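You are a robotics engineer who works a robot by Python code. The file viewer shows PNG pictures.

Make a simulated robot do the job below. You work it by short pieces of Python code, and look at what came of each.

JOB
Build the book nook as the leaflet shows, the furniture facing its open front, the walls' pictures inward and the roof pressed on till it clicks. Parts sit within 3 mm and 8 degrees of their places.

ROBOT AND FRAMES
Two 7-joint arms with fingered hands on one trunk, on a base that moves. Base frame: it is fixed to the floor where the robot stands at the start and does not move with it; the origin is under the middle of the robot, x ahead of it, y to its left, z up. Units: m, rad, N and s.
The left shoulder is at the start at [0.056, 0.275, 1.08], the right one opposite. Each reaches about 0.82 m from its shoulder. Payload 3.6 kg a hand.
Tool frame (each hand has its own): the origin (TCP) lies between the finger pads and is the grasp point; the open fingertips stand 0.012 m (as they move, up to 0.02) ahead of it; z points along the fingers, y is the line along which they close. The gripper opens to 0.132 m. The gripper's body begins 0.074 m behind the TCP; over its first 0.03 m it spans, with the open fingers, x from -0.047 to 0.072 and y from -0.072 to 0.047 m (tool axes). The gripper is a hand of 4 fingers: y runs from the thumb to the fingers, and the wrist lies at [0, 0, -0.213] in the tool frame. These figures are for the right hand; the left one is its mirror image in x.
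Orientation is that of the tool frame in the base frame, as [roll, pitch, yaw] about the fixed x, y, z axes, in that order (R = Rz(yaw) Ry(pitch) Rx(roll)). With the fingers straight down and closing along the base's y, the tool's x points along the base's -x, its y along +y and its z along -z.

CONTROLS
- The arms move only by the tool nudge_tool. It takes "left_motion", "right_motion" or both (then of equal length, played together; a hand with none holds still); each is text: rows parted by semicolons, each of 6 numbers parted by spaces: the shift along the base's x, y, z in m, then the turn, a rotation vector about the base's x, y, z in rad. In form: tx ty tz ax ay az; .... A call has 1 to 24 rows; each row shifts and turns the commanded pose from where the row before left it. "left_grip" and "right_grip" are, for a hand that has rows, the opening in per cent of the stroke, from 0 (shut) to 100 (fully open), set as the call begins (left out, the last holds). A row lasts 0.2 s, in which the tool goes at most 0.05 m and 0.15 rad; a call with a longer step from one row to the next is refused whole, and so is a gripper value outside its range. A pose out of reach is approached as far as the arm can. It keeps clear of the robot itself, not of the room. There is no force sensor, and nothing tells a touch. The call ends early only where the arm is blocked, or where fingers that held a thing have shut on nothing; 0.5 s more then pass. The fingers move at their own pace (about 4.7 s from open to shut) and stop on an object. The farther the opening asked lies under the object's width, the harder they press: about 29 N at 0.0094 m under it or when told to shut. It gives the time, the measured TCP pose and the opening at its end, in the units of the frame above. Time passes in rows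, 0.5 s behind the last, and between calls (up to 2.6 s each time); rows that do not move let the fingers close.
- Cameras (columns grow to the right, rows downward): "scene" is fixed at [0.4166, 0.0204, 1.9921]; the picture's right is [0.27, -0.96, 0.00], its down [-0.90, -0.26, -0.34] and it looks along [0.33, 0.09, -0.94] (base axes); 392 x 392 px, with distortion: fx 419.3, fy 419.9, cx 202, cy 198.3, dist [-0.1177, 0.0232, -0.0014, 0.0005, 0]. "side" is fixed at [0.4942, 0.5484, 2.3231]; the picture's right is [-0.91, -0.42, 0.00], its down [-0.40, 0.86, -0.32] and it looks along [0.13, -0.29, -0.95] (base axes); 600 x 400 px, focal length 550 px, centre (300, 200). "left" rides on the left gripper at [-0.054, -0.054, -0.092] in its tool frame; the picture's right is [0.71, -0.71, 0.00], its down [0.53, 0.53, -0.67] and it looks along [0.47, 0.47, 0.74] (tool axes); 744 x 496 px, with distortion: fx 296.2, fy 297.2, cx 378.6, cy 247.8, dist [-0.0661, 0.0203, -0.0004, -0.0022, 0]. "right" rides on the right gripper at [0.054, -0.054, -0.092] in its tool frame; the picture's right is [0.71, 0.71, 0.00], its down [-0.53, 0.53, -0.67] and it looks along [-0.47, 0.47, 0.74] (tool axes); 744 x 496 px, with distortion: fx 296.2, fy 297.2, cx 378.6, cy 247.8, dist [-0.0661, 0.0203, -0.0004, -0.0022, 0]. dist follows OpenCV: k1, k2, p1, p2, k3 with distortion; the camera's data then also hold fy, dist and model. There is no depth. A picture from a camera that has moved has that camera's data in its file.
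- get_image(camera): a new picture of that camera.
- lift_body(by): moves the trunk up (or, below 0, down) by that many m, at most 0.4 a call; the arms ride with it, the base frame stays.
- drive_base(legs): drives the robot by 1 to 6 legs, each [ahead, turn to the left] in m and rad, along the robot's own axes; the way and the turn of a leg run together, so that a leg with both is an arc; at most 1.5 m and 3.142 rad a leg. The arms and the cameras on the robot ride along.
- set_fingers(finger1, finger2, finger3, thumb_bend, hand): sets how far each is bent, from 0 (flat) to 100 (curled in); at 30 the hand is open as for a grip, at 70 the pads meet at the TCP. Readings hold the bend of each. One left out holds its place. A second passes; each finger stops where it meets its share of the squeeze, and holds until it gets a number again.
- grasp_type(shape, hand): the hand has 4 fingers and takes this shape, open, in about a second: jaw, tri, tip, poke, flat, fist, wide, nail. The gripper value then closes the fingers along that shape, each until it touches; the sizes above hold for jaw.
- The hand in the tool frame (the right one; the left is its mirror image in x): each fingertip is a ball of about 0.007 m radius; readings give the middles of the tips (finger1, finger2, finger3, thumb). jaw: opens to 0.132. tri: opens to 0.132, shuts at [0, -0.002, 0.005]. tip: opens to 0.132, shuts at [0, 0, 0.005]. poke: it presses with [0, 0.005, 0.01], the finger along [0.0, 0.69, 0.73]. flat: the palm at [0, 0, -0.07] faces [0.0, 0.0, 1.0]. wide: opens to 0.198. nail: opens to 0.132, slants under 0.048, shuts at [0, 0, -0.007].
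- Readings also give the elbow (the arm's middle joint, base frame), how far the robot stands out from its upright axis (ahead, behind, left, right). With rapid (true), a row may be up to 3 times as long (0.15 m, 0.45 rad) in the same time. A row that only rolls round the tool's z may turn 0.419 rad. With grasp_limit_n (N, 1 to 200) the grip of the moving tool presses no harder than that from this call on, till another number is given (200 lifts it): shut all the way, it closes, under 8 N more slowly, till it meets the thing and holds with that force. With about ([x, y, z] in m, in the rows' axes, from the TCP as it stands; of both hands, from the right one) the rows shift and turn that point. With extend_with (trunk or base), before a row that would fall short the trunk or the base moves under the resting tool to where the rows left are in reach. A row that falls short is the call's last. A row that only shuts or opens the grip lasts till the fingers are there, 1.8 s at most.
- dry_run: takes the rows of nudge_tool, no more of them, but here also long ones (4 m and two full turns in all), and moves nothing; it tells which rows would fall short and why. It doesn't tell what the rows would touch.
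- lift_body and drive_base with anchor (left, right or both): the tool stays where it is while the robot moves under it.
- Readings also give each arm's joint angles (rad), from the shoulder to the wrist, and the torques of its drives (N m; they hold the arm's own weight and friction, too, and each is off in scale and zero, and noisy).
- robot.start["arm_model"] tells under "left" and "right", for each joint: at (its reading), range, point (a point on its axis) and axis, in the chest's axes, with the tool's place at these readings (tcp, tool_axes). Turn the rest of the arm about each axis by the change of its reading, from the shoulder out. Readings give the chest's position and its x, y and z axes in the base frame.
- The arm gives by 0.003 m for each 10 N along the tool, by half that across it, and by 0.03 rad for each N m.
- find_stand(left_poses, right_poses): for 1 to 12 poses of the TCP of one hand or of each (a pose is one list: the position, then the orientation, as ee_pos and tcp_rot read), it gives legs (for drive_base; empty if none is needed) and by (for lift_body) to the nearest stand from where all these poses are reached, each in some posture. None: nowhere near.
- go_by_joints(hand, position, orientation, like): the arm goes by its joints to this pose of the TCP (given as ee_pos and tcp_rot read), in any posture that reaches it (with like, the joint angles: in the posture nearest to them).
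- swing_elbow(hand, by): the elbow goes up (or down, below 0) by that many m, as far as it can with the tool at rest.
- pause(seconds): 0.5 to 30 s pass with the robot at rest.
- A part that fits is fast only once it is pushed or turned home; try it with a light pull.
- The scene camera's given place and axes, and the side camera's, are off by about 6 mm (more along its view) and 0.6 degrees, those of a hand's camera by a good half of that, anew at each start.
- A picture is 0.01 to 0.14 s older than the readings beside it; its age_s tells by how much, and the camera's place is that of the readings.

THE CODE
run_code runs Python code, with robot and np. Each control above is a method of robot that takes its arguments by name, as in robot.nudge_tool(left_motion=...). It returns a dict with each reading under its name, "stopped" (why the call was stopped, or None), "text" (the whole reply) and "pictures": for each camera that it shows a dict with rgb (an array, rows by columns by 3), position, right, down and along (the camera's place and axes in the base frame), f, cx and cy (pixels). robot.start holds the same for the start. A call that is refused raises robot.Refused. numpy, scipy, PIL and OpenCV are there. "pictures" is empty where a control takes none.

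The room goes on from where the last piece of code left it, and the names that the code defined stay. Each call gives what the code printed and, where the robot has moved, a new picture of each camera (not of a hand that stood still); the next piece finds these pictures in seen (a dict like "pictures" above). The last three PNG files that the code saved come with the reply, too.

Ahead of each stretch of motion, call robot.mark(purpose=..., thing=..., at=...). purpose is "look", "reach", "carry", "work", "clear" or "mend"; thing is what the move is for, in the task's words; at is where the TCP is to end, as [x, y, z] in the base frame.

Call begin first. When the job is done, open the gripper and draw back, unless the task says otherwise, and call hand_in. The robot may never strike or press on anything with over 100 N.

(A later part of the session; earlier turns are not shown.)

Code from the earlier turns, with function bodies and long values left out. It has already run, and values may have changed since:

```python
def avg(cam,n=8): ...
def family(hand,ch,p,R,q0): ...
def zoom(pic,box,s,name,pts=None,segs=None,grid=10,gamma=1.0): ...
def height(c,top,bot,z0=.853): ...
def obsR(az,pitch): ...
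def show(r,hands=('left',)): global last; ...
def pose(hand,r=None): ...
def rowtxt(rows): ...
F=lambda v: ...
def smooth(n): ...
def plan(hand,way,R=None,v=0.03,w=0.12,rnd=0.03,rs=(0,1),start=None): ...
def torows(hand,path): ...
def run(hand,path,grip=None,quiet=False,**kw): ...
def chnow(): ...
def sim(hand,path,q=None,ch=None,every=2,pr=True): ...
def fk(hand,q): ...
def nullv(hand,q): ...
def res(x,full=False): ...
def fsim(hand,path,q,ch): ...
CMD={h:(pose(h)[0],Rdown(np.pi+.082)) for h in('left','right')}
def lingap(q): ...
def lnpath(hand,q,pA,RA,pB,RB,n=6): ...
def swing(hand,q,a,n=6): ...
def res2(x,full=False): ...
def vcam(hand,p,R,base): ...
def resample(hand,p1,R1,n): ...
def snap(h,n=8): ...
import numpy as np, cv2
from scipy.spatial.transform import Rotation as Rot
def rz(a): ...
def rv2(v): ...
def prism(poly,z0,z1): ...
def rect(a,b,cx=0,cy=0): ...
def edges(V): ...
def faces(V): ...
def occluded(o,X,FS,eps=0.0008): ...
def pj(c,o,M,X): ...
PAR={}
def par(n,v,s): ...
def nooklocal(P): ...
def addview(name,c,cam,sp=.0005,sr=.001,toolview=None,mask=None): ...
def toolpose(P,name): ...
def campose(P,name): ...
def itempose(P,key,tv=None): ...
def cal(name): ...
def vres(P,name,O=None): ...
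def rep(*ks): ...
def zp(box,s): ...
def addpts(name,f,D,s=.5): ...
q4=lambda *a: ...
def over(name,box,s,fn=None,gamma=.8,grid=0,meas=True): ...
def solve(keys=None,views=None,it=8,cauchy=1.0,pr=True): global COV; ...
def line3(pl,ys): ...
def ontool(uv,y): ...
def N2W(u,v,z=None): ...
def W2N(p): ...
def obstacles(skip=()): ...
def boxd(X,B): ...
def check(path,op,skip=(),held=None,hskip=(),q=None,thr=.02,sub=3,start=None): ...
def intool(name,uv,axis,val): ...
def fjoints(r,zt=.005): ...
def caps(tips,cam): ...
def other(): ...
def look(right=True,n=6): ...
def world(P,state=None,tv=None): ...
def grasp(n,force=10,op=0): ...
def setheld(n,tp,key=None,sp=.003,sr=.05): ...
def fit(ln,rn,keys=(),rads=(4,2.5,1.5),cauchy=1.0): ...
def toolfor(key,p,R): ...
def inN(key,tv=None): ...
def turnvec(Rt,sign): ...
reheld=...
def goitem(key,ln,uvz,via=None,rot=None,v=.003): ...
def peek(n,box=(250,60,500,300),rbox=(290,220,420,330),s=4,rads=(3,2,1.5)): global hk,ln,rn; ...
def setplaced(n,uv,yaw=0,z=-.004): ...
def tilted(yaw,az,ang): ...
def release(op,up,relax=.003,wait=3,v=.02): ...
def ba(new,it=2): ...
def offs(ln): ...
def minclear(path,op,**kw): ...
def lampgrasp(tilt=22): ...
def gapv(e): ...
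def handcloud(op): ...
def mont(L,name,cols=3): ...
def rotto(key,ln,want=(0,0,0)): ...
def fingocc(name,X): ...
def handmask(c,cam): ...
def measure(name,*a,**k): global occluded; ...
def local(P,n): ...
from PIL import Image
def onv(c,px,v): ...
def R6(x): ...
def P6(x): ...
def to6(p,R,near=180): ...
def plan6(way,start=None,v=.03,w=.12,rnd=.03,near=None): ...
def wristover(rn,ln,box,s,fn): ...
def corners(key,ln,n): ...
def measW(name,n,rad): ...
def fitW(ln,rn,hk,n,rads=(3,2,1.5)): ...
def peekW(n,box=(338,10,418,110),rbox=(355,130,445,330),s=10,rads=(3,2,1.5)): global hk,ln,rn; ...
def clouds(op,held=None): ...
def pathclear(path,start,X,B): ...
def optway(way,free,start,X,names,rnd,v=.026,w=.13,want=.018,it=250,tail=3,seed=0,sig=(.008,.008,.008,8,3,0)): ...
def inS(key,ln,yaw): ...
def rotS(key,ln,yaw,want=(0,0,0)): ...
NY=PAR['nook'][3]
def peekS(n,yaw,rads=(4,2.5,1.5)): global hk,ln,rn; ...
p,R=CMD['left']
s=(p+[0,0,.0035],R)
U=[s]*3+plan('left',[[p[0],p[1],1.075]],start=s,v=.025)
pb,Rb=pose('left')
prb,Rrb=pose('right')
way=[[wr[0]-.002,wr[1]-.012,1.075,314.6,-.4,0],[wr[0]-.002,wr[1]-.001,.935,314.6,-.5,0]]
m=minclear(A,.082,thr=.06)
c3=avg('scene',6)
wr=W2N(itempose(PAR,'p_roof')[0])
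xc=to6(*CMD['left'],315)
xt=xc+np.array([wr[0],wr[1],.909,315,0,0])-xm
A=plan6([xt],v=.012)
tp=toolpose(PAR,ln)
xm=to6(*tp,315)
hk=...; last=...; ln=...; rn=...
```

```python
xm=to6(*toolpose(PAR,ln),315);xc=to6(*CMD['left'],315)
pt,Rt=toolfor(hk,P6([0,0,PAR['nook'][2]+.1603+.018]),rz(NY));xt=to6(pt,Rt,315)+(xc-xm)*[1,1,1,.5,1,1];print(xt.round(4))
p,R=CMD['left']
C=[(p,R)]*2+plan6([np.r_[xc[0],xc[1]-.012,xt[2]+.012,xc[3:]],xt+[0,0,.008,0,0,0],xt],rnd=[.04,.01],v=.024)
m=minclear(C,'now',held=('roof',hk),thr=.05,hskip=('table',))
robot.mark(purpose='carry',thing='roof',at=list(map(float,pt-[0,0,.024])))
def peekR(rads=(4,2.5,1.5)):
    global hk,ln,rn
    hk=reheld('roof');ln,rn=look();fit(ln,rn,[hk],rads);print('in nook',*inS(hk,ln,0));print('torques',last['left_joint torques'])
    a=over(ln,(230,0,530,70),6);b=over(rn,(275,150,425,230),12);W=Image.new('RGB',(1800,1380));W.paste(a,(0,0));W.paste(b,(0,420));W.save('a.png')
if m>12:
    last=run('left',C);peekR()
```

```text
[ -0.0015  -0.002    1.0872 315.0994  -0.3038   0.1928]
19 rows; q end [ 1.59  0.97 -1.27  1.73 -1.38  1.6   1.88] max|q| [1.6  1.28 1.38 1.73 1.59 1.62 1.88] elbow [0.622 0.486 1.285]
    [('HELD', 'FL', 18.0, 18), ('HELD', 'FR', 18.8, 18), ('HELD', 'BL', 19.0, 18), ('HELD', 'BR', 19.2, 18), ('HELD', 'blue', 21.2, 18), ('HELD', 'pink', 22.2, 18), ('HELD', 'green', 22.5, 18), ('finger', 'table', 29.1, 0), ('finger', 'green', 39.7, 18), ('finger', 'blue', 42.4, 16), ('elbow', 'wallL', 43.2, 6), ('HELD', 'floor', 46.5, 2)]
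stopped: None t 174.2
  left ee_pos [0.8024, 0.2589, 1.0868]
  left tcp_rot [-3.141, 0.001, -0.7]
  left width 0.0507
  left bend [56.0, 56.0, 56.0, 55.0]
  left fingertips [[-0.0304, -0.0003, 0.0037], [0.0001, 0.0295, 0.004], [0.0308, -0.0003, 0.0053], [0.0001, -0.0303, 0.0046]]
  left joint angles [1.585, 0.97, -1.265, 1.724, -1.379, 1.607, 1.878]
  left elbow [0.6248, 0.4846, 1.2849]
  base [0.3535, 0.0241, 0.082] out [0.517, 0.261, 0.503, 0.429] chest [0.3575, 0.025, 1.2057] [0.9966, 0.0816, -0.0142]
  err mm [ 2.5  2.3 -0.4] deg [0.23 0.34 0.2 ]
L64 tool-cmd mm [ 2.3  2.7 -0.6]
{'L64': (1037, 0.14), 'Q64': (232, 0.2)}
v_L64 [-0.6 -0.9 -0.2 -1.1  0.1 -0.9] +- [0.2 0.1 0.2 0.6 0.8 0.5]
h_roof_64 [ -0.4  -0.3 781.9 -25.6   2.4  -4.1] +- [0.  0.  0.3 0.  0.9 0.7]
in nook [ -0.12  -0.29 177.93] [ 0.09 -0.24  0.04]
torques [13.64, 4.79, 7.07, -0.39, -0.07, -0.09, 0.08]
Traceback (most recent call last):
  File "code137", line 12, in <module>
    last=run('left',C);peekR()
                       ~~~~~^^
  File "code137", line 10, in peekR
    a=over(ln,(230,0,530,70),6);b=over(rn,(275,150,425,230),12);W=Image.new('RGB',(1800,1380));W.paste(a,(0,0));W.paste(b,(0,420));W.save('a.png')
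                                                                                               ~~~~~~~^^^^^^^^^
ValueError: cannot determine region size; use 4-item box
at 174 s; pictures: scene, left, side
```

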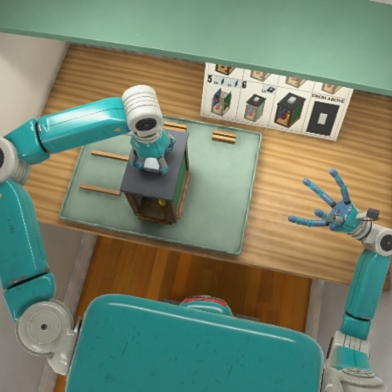

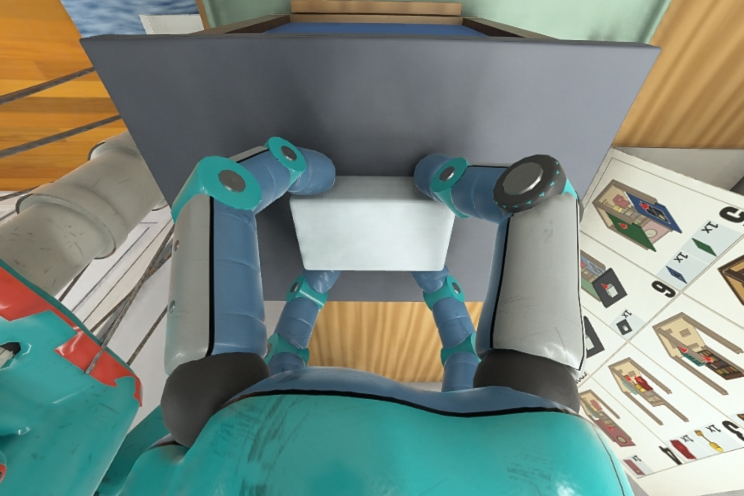

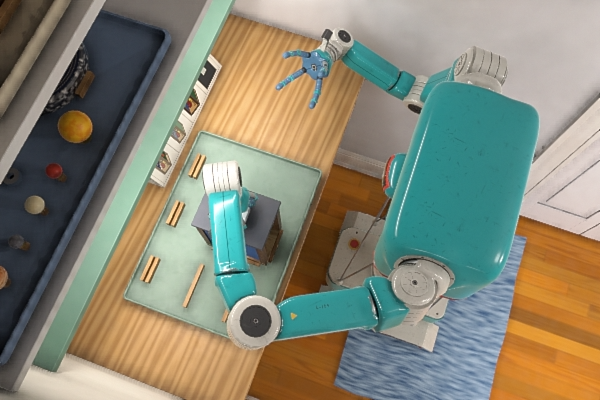

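```python
def showR():
    a=Image.fromarray(np.asarray(over(ln,(150,0,600,70),4)));b=Image.fromarray(np.asarray(over(rn,(275,150,425,215),12)));W=Image.new('RGB',(1800,1060));W.paste(a,(0,0));W.paste(b,(0,280));W.save('a.png')
def peekR(rads=(4,2.5,1.5)):
    global hk,ln,rn
    hk=reheld('roof');ln,rn=look();fit(ln,rn,[hk],rads);print('in nook',*inS(hk,ln,0));print('torques',last['left_joint torques']);showR()
ba([ln,rn]);rep('d_roof','post');print(inS(hk,ln,0))
showR()
```

```text
{'S0': (346, 0.24), 'D0': (387, 0.23), 'L0': (97, 0.29), 'L1': (951, 0.16), 'R6': (600, 0.28), 'L2': (1093, 0.19), 'L3': (791, 0.21), 'L4': (1702, 0.09), 'Q4': (471, 0.27), 'L5': (1698, 0.08), 'L8': (2252, 0.07), 'L9': (1482, 0.13), 'L11': (1837, 0.12), 'L15': (1988, 0.1), 'L16': (309, 0.29), 'L19': (819, 0.14), 'L23': (1051, 0.14), 'L25': (270, 0.11), 'L35': (1128, 0.14), 'L34': (2284, 0.06), 'L36': (1039, 0.11), 'L45': (471, 0.11), 'L46': (240, 0.15), 'L48': (851, 0.09), 'L61': (596, 0.22), 'L64': (1042, 0.12), 'Q64': (232, 0.15)}
d_roof [180.7 126.6  11.7  59.5  35.2  18.4] +- [0.2 0.1 0.1 0.1 0.1 0.1]
post [ 77.9  51.   16.   16.  160.3] +- [0.1 0.  0.  0.  0.1]
(array([ -0.14,  -0.36, 177.71]), array([ 0.15, -0.24,  0.04]))
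at 174 s; pictures: a.png
```

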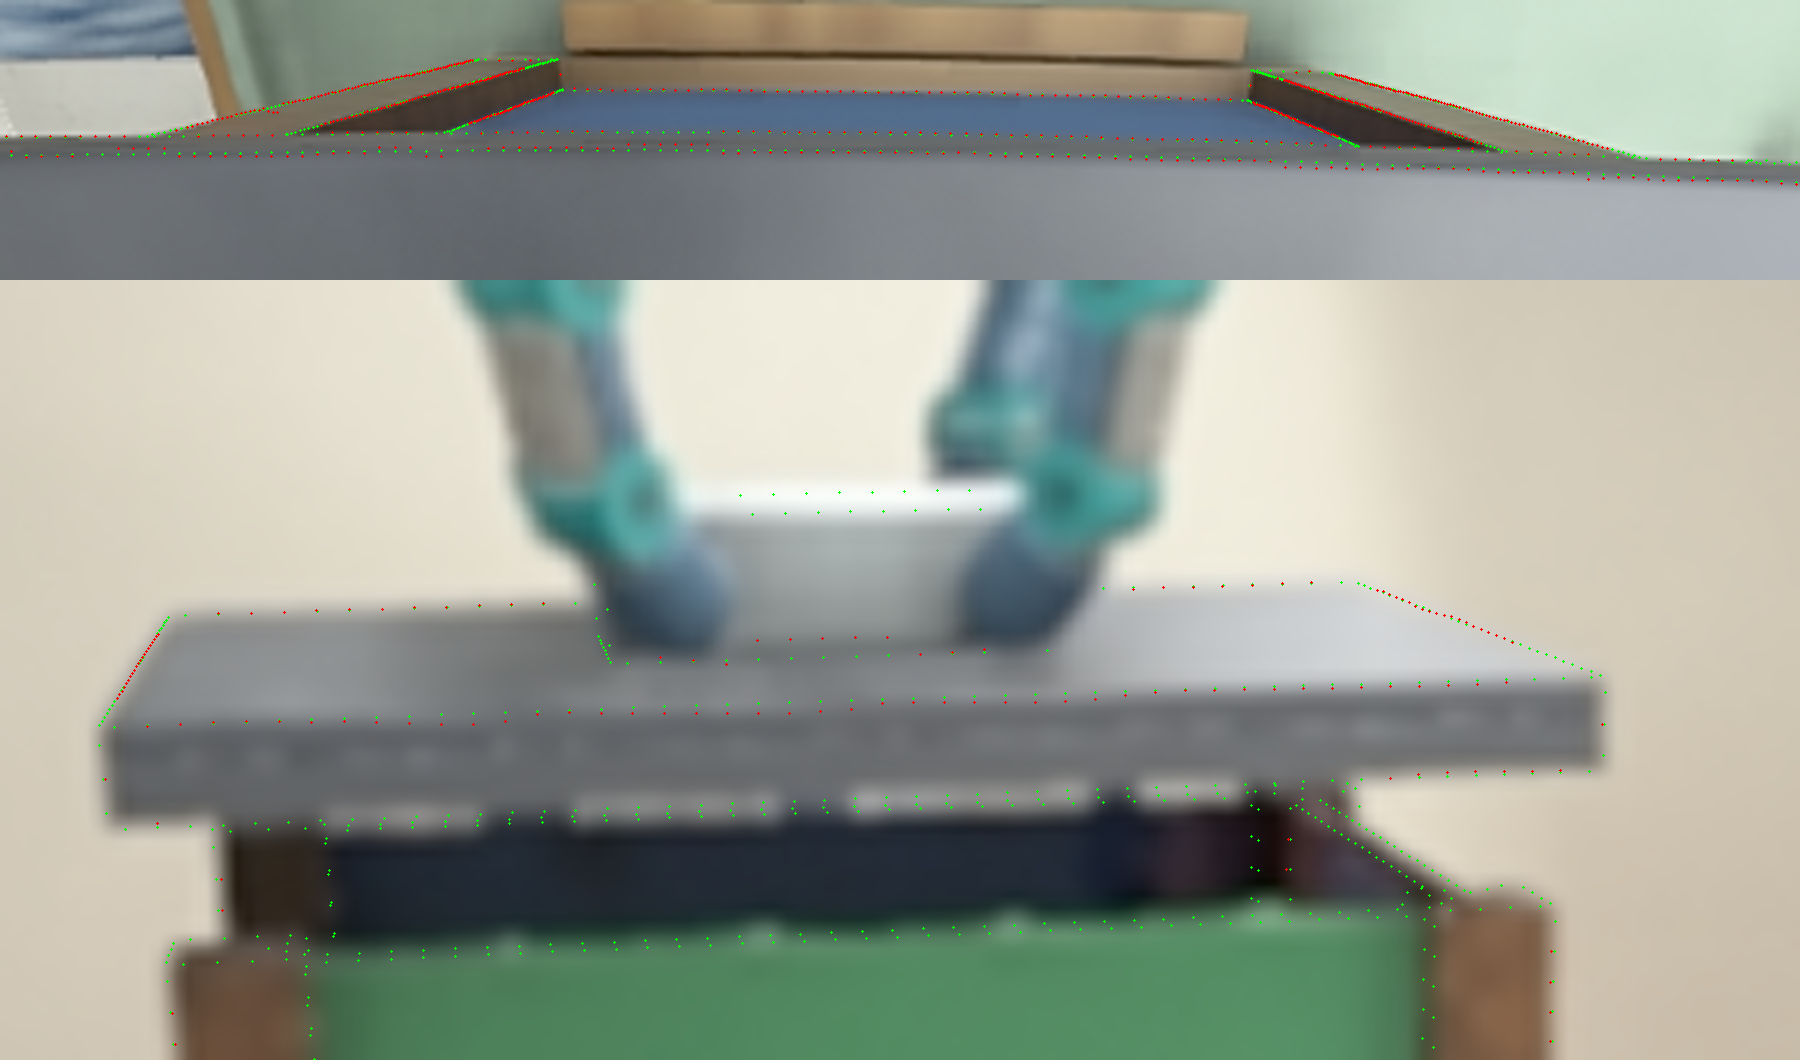

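```python
last=run('left',goitem(hk,ln,[0,0,.1614],rot=rotS(hk,ln,0,(.05,-.1,0)),v=.008))
peekR((3,2,1.5))
```

```text
stopped: None t 175.4
  left ee_pos [0.8022, 0.2579, 1.0708]
  left tcp_rot [-3.141, 0.001, -0.7]
  left width 0.0505
  left bend [56.0, 56.0, 56.0, 55.0]
  left fingertips [[-0.0304, -0.0003, 0.0037], [0.0001, 0.0295, 0.004], [0.0308, -0.0003, 0.0053], [0.0001, -0.0303, 0.0046]]
  left joint angles [1.557, 0.967, -1.276, 1.733, -1.403, 1.583, 1.88]
  left elbow [0.6217, 0.4843, 1.2781]
  base [0.3535, 0.0241, 0.082] out [0.517, 0.261, 0.504, 0.429] chest [0.3575, 0.025, 1.2057] [0.9966, 0.0816, -0.0142]
  err mm [ 2.1  0.8 -0.1] deg [0.35 0.21 0.24]
L65 tool-cmd mm [ 1.6  1.8 -0.6]
{'L65': (993, 0.15), 'Q65': (230, 0.16)}
v_L65 [ 0.1  0.3 -0.1 -0.5  0.   0.1] +- [0.2 0.1 0.2 0.6 0.9 0.6]
h_roof_65 [ -0.4  -0.4 781.7 -25.6   3.2  -1.7] +- [0.  0.  0.4 0.  0.8 0.7]
in nook [  0.05   0.27 161.69] [ 0.19 -0.1   0.05]
torques [14.47, 4.26, 6.75, -0.24, 0.03, 0.02, 0.03]
at 175 s; pictures: scene, left, side, a.png
```

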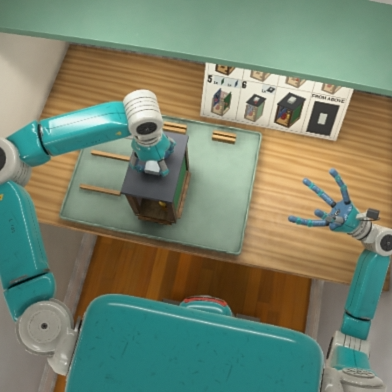

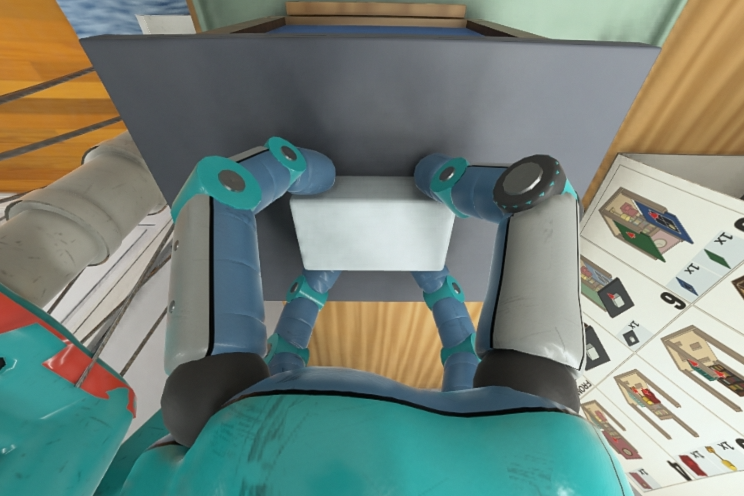

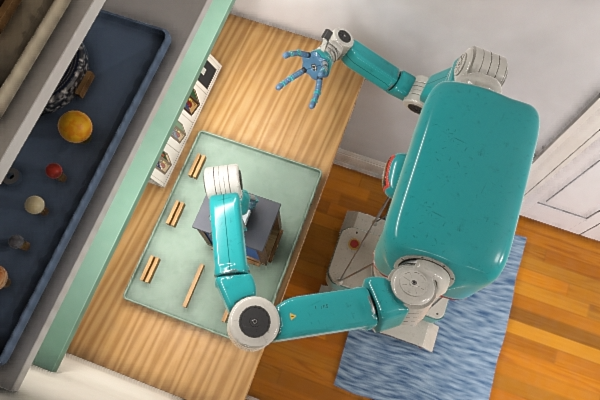

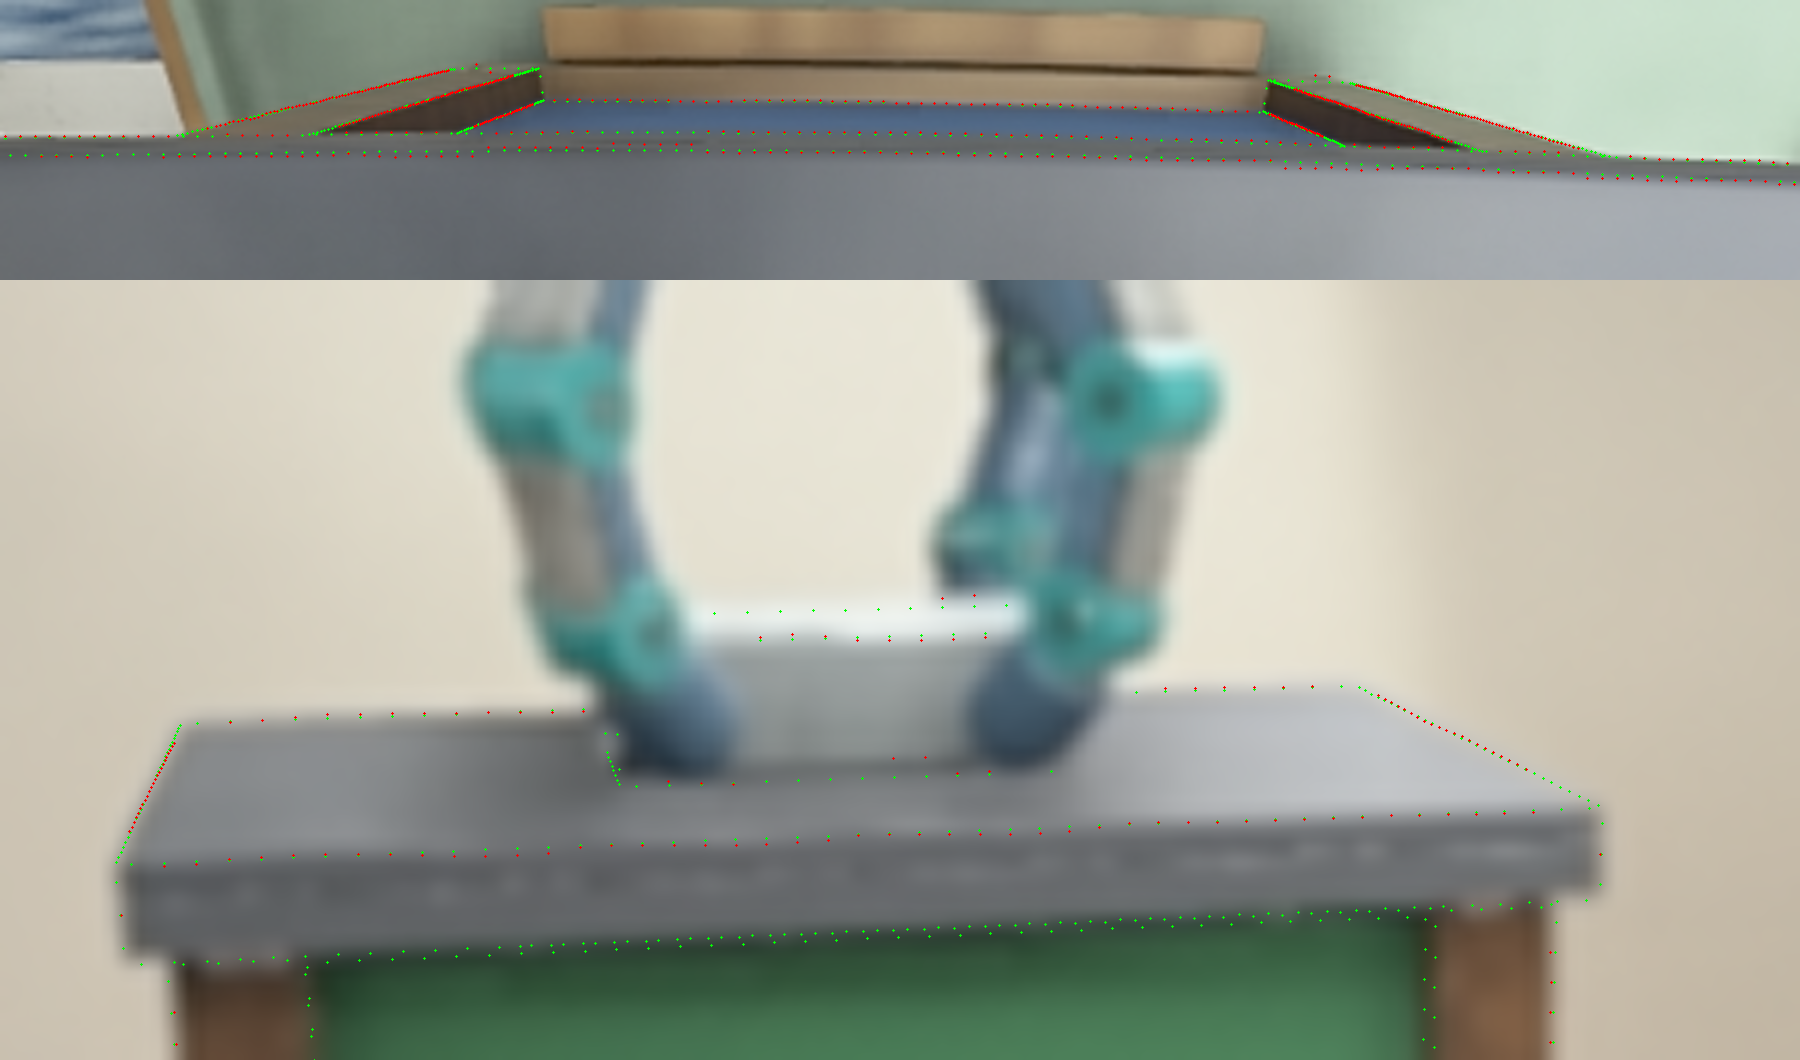

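```python
last=run('left',goitem(hk,ln,[0,0.0001,.1562],v=.003))
peekR((3,2,1.5))
```

```text
stopped: None t 176.3
  left ee_pos [0.8019, 0.2573, 1.0645]
  left tcp_rot [-3.141, 0.001, -0.7]
  left width 0.0505
  left bend [56.0, 56.0, 56.0, 55.0]
  left fingertips [[-0.0304, -0.0003, 0.0037], [0.0001, 0.0295, 0.004], [0.0308, -0.0003, 0.0053], [0.0001, -0.0303, 0.0046]]
  left joint angles [1.548, 0.965, -1.281, 1.737, -1.414, 1.573, 1.883]
  left elbow [0.623, 0.4885, 1.2716]
  base [0.3535, 0.0241, 0.082] out [0.517, 0.261, 0.505, 0.429] chest [0.3575, 0.025, 1.2057] [0.9966, 0.0816, -0.0142]
  err mm [ 1.9  0.4 -1. ] deg [0.35 0.21 0.24]
L66 tool-cmd mm [ 1.4  1.5 -0.9]
{'L66': (1005, 0.12), 'Q66': (272, 0.17)}
v_L66 [ 0.4  0.2 -0.2 -0.5 -0.  -0.3] +- [0.2 0.1 0.2 0.6 0.9 0.6]
h_roof_66 [ -0.3  -0.4 781.9 -25.6   3.5  -2.5] +- [0.  0.  0.3 0.  0.8 0.6]
in nook [  0.08  -0.29 155.78] [ 0.17 -0.15  0.05]
torques [14.07, 4.49, 6.86, -0.21, 0.02, 0.06, 0.02]
at 176 s; pictures: scene, left, side, a.png
```

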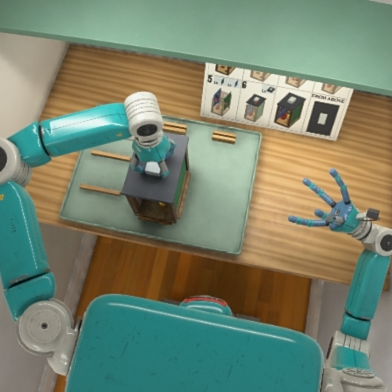

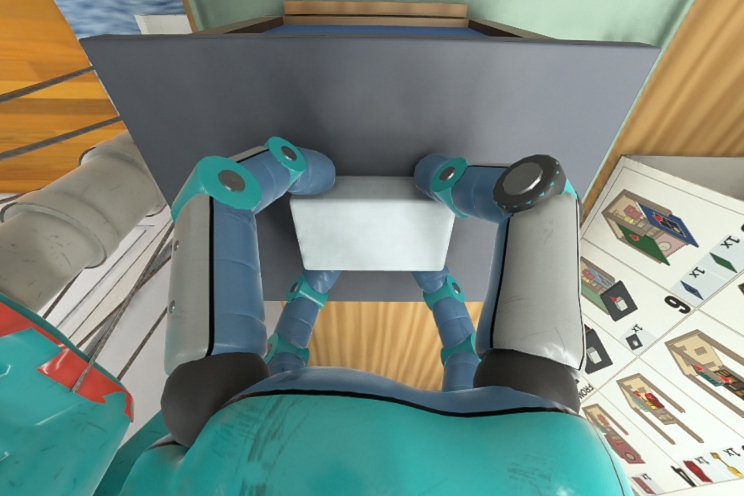

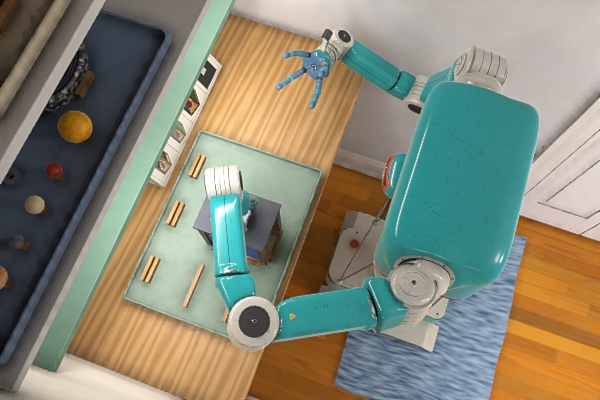

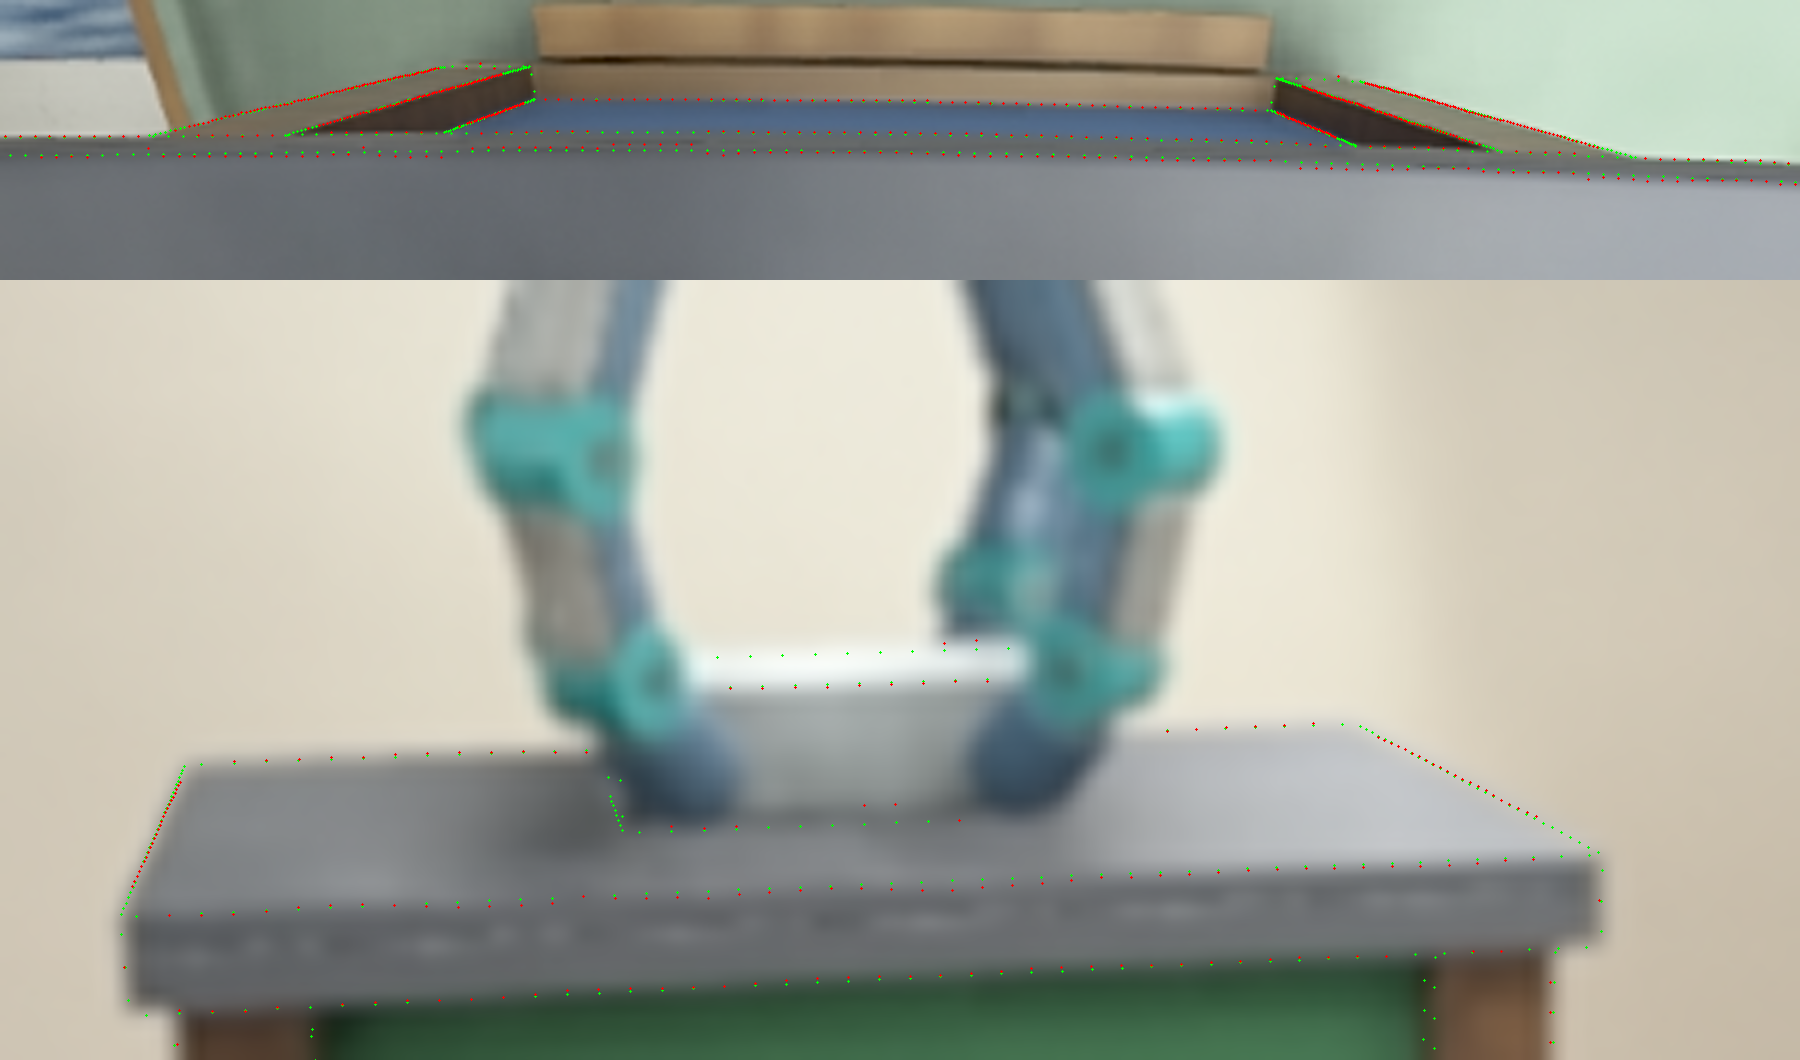

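```python
T0=(np.array([14.47,4.26,6.75,-.24,.03,.02,.03])+last['left_joint torques'])/2
def force():
    Cc,c0=chnow();pp,RR,pts,axs=fk('left',np.array(last['left_joint angles']));J=np.cross(axs,pp-pts)@Cc.T;dT=np.array(last['left_joint torques'])-T0
    print('force on the thing: vertical only %.1f'%(J[:,2]@dT/(J[:,2]@J[:,2])),'3D',np.linalg.lstsq(J,dT,rcond=None)[0].round(1))
pfree,Rfree=CMD['left']
robot.mark(purpose='work',thing='roof',at=list(map(float,pfree+[0.002,0,-.003])))
last=run('left',plan('left',[pfree+[-.0008,.0005,-.011]],v=.003))
peekR((3,2,1.5));force()
```

```text
stopped: None t 178.0
  left ee_pos [0.8011, 0.2573, 1.0622]
  left tcp_rot [3.135, 0.001, -0.7]
  left width 0.0506
  left bend [56.0, 56.0, 56.0, 55.0]
  left fingertips [[-0.0304, -0.0003, 0.0037], [0.0001, 0.0295, 0.004], [0.0299, -0.0002, 0.0041], [0.0001, -0.0303, 0.0046]]
  left joint angles [1.539, 0.965, -1.281, 1.735, -1.415, 1.566, 1.876]
  left elbow [0.6236, 0.4884, 1.2717]
  base [0.3535, 0.0241, 0.082] out [0.517, 0.261, 0.505, 0.429] chest [0.3586, 0.0243, 1.2051] [0.9966, 0.0816, -0.0136]
  err mm [ 1.9 -0.1  7.7] deg [0.03 0.48 0.24]
L67 tool-cmd mm [1.9 1.7 6.7]
{'L67': (1011, 0.13), 'Q67': (271, 0.16)}
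v_L67 [ 0.7 -0.1  0.1 -1.  -0.5 -0.5] +- [0.2 0.1 0.2 0.6 0.9 0.6]
h_roof_67 [ -0.4  -0.3 782.8 -25.2   4.5  -3.8] +- [0.  0.  0.3 0.  0.9 0.7]
in nook [  0.02  -0.01 153.02] [-0.03 -0.01  0.11]
torques [8.04, 2.09, 1.4, 0.96, 0.53, 0.26, 0.03]
force on the thing: vertical only -15.8 3D [ -2.3  -0.3 -15. ]
at 178 s; pictures: scene, left, side, a.png
```

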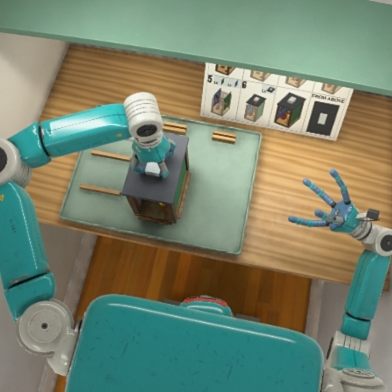

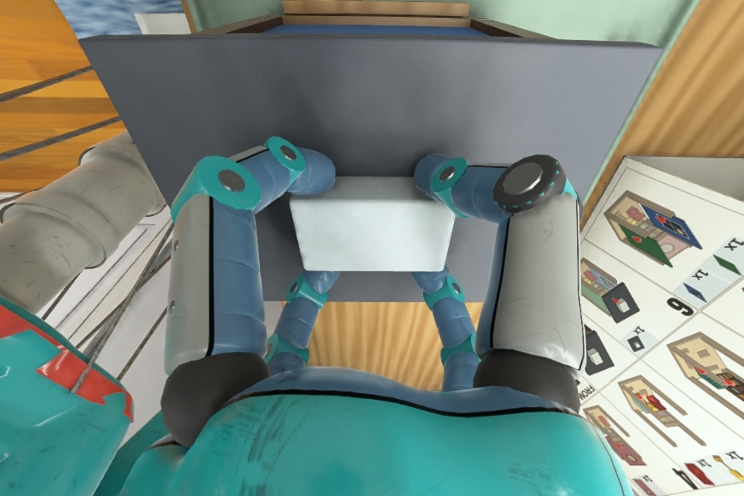

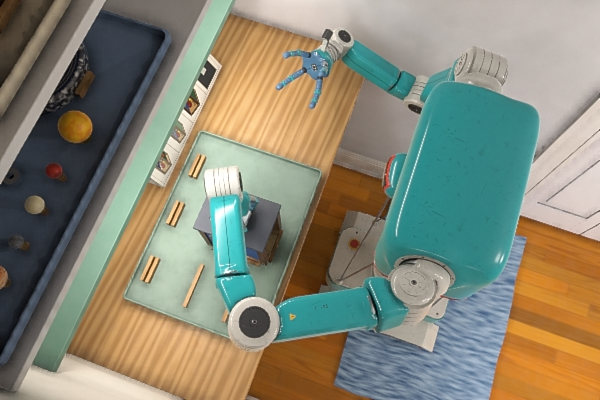

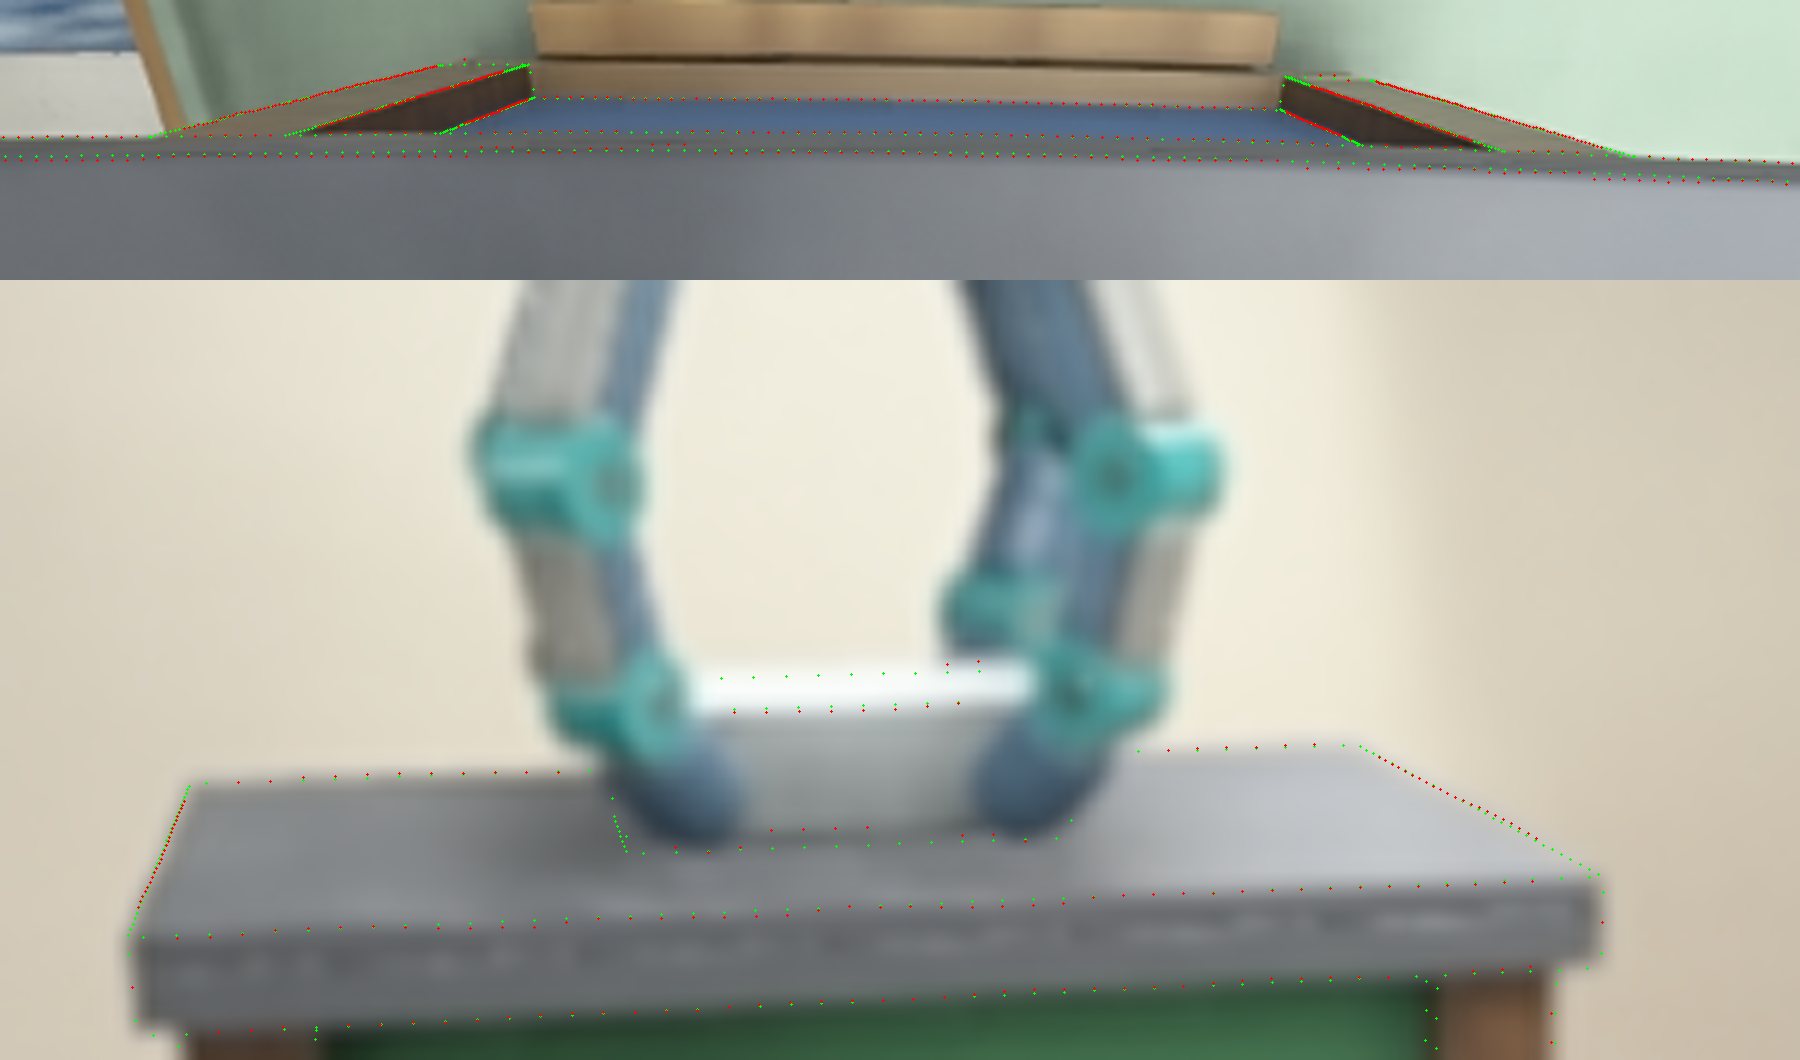

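```python
last=run('left',plan('left',[pfree+[-.0009,.0008,-.0175]],v=.003))
peekR((3,2,1.5));force()
```

```text
stopped: None t 179.0
  left ee_pos [0.8011, 0.2572, 1.0618]
  left tcp_rot [3.139, -0.005, -0.702]
  left width 0.0509
  left bend [56.0, 56.0, 56.0, 55.0]
  left fingertips [[-0.0318, 0.0005, 0.0042], [0.0001, 0.0295, 0.004], [0.0299, -0.0002, 0.0041], [0.0001, -0.0303, 0.0046]]
  left joint angles [1.536, 0.963, -1.281, 1.733, -1.419, 1.564, 1.874]
  left elbow [0.6236, 0.4884, 1.2717]
  base [0.3535, 0.0241, 0.082] out [0.517, 0.261, 0.505, 0.429] chest [0.3566, 0.0237, 1.2046] [0.9966, 0.0816, -0.0125]
  err mm [ 2.  -0.5 13.8] deg [-0.02  0.07  0.12]
L68 tool-cmd mm [ 1.6  1.  12.9]
{'L68': (1042, 0.12), 'Q68': (272, 0.17)}
v_L68 [ 1.   0.2 -0.2 -0.2  0.1  0. ] +- [0.2 0.1 0.2 0.6 0.9 0.6]
h_roof_68 [ -0.5  -0.3 783.4 -24.8   6.   -1.4] +- [0.  0.  0.3 0.  0.8 0.6]
in nook [ -0.05   0.05 152.94] [-0.02 -0.14  0.08]
torques [2.32, 0.24, -3.37, 1.49, 0.09, -0.47, 0.1]
force on the thing: vertical only -29.9 3D [ -0.   -1.2 -30.1]
at 179 s; pictures: scene, side, a.png
```

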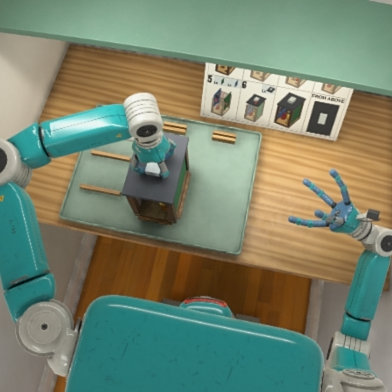

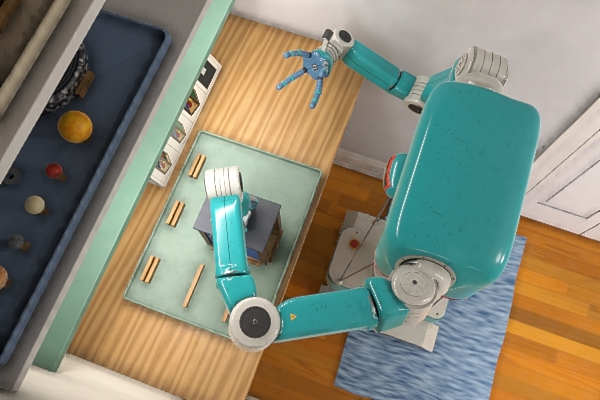

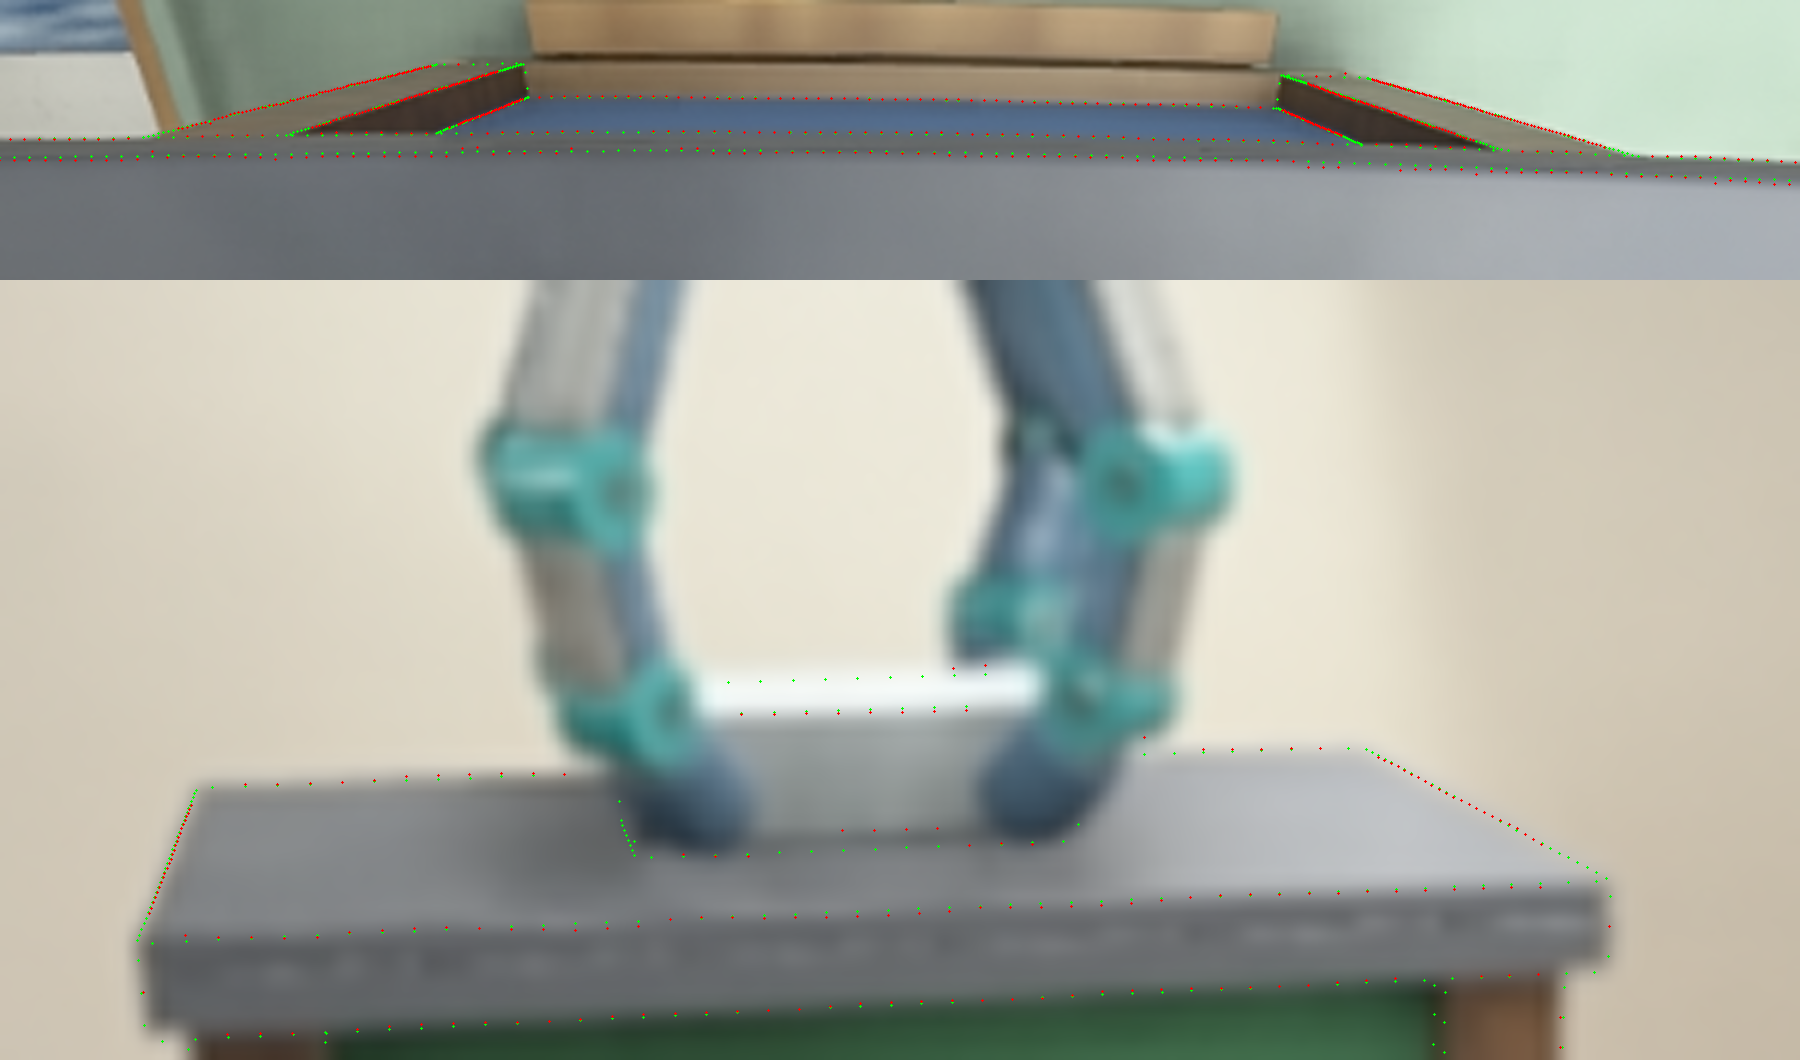

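```python
robot.mark(purpose='work',thing='roof',at=list(map(float,pfree+[0.002,0,-.003])))
last=run('left',plan('left',[pfree+[0,.0002,-.0004]],v=.005))
peekR((3,2,1.5));force()
```

```text
stopped: None t 180.5
  left ee_pos [0.8022, 0.2584, 1.0622]
  left tcp_rot [3.134, 0.002, -0.701]
  left width 0.0512
  left bend [56.0, 56.0, 56.0, 55.0]
  left fingertips [[-0.0305, 0.0, 0.0042], [0.0001, 0.0295, 0.004], [0.0299, -0.0002, 0.0041], [0.0001, -0.0303, 0.0046]]
  left joint angles [1.541, 0.965, -1.279, 1.733, -1.41, 1.574, 1.876]
  left elbow [0.6256, 0.4862, 1.2729]
  base [0.3535, 0.0241, 0.082] out [0.517, 0.261, 0.505, 0.429] chest [0.3582, 0.0261, 1.2047] [0.9966, 0.0816, -0.0147]
  err mm [ 2.2  1.3 -2.9] deg [0.03 0.56 0.18]
L69 tool-cmd mm [ 1.6  3.2 -3.3]
{'L69': (984, 0.15), 'Q69': (266, 0.18)}
v_L69 [ 0.8 -1.1 -0.1  0.8 -0.5 -0.2] +- [0.2 0.1 0.2 0.6 0.9 0.6]
h_roof_69 [ -0.4  -0.4 782.9 -25.6  -0.3  -2.1] +- [0.  0.  0.4 0.  0.8 0.6]
in nook [  0.43   0.12 153.06] [-0.13  0.26  0.04]
torques [17.12, 4.92, 9.29, -0.83, 0.19, 0.17, 0.01]
force on the thing: vertical only 7.1 3D [ 0.4 -0.5  6.9]
at 181 s; pictures: scene, side, a.png
```

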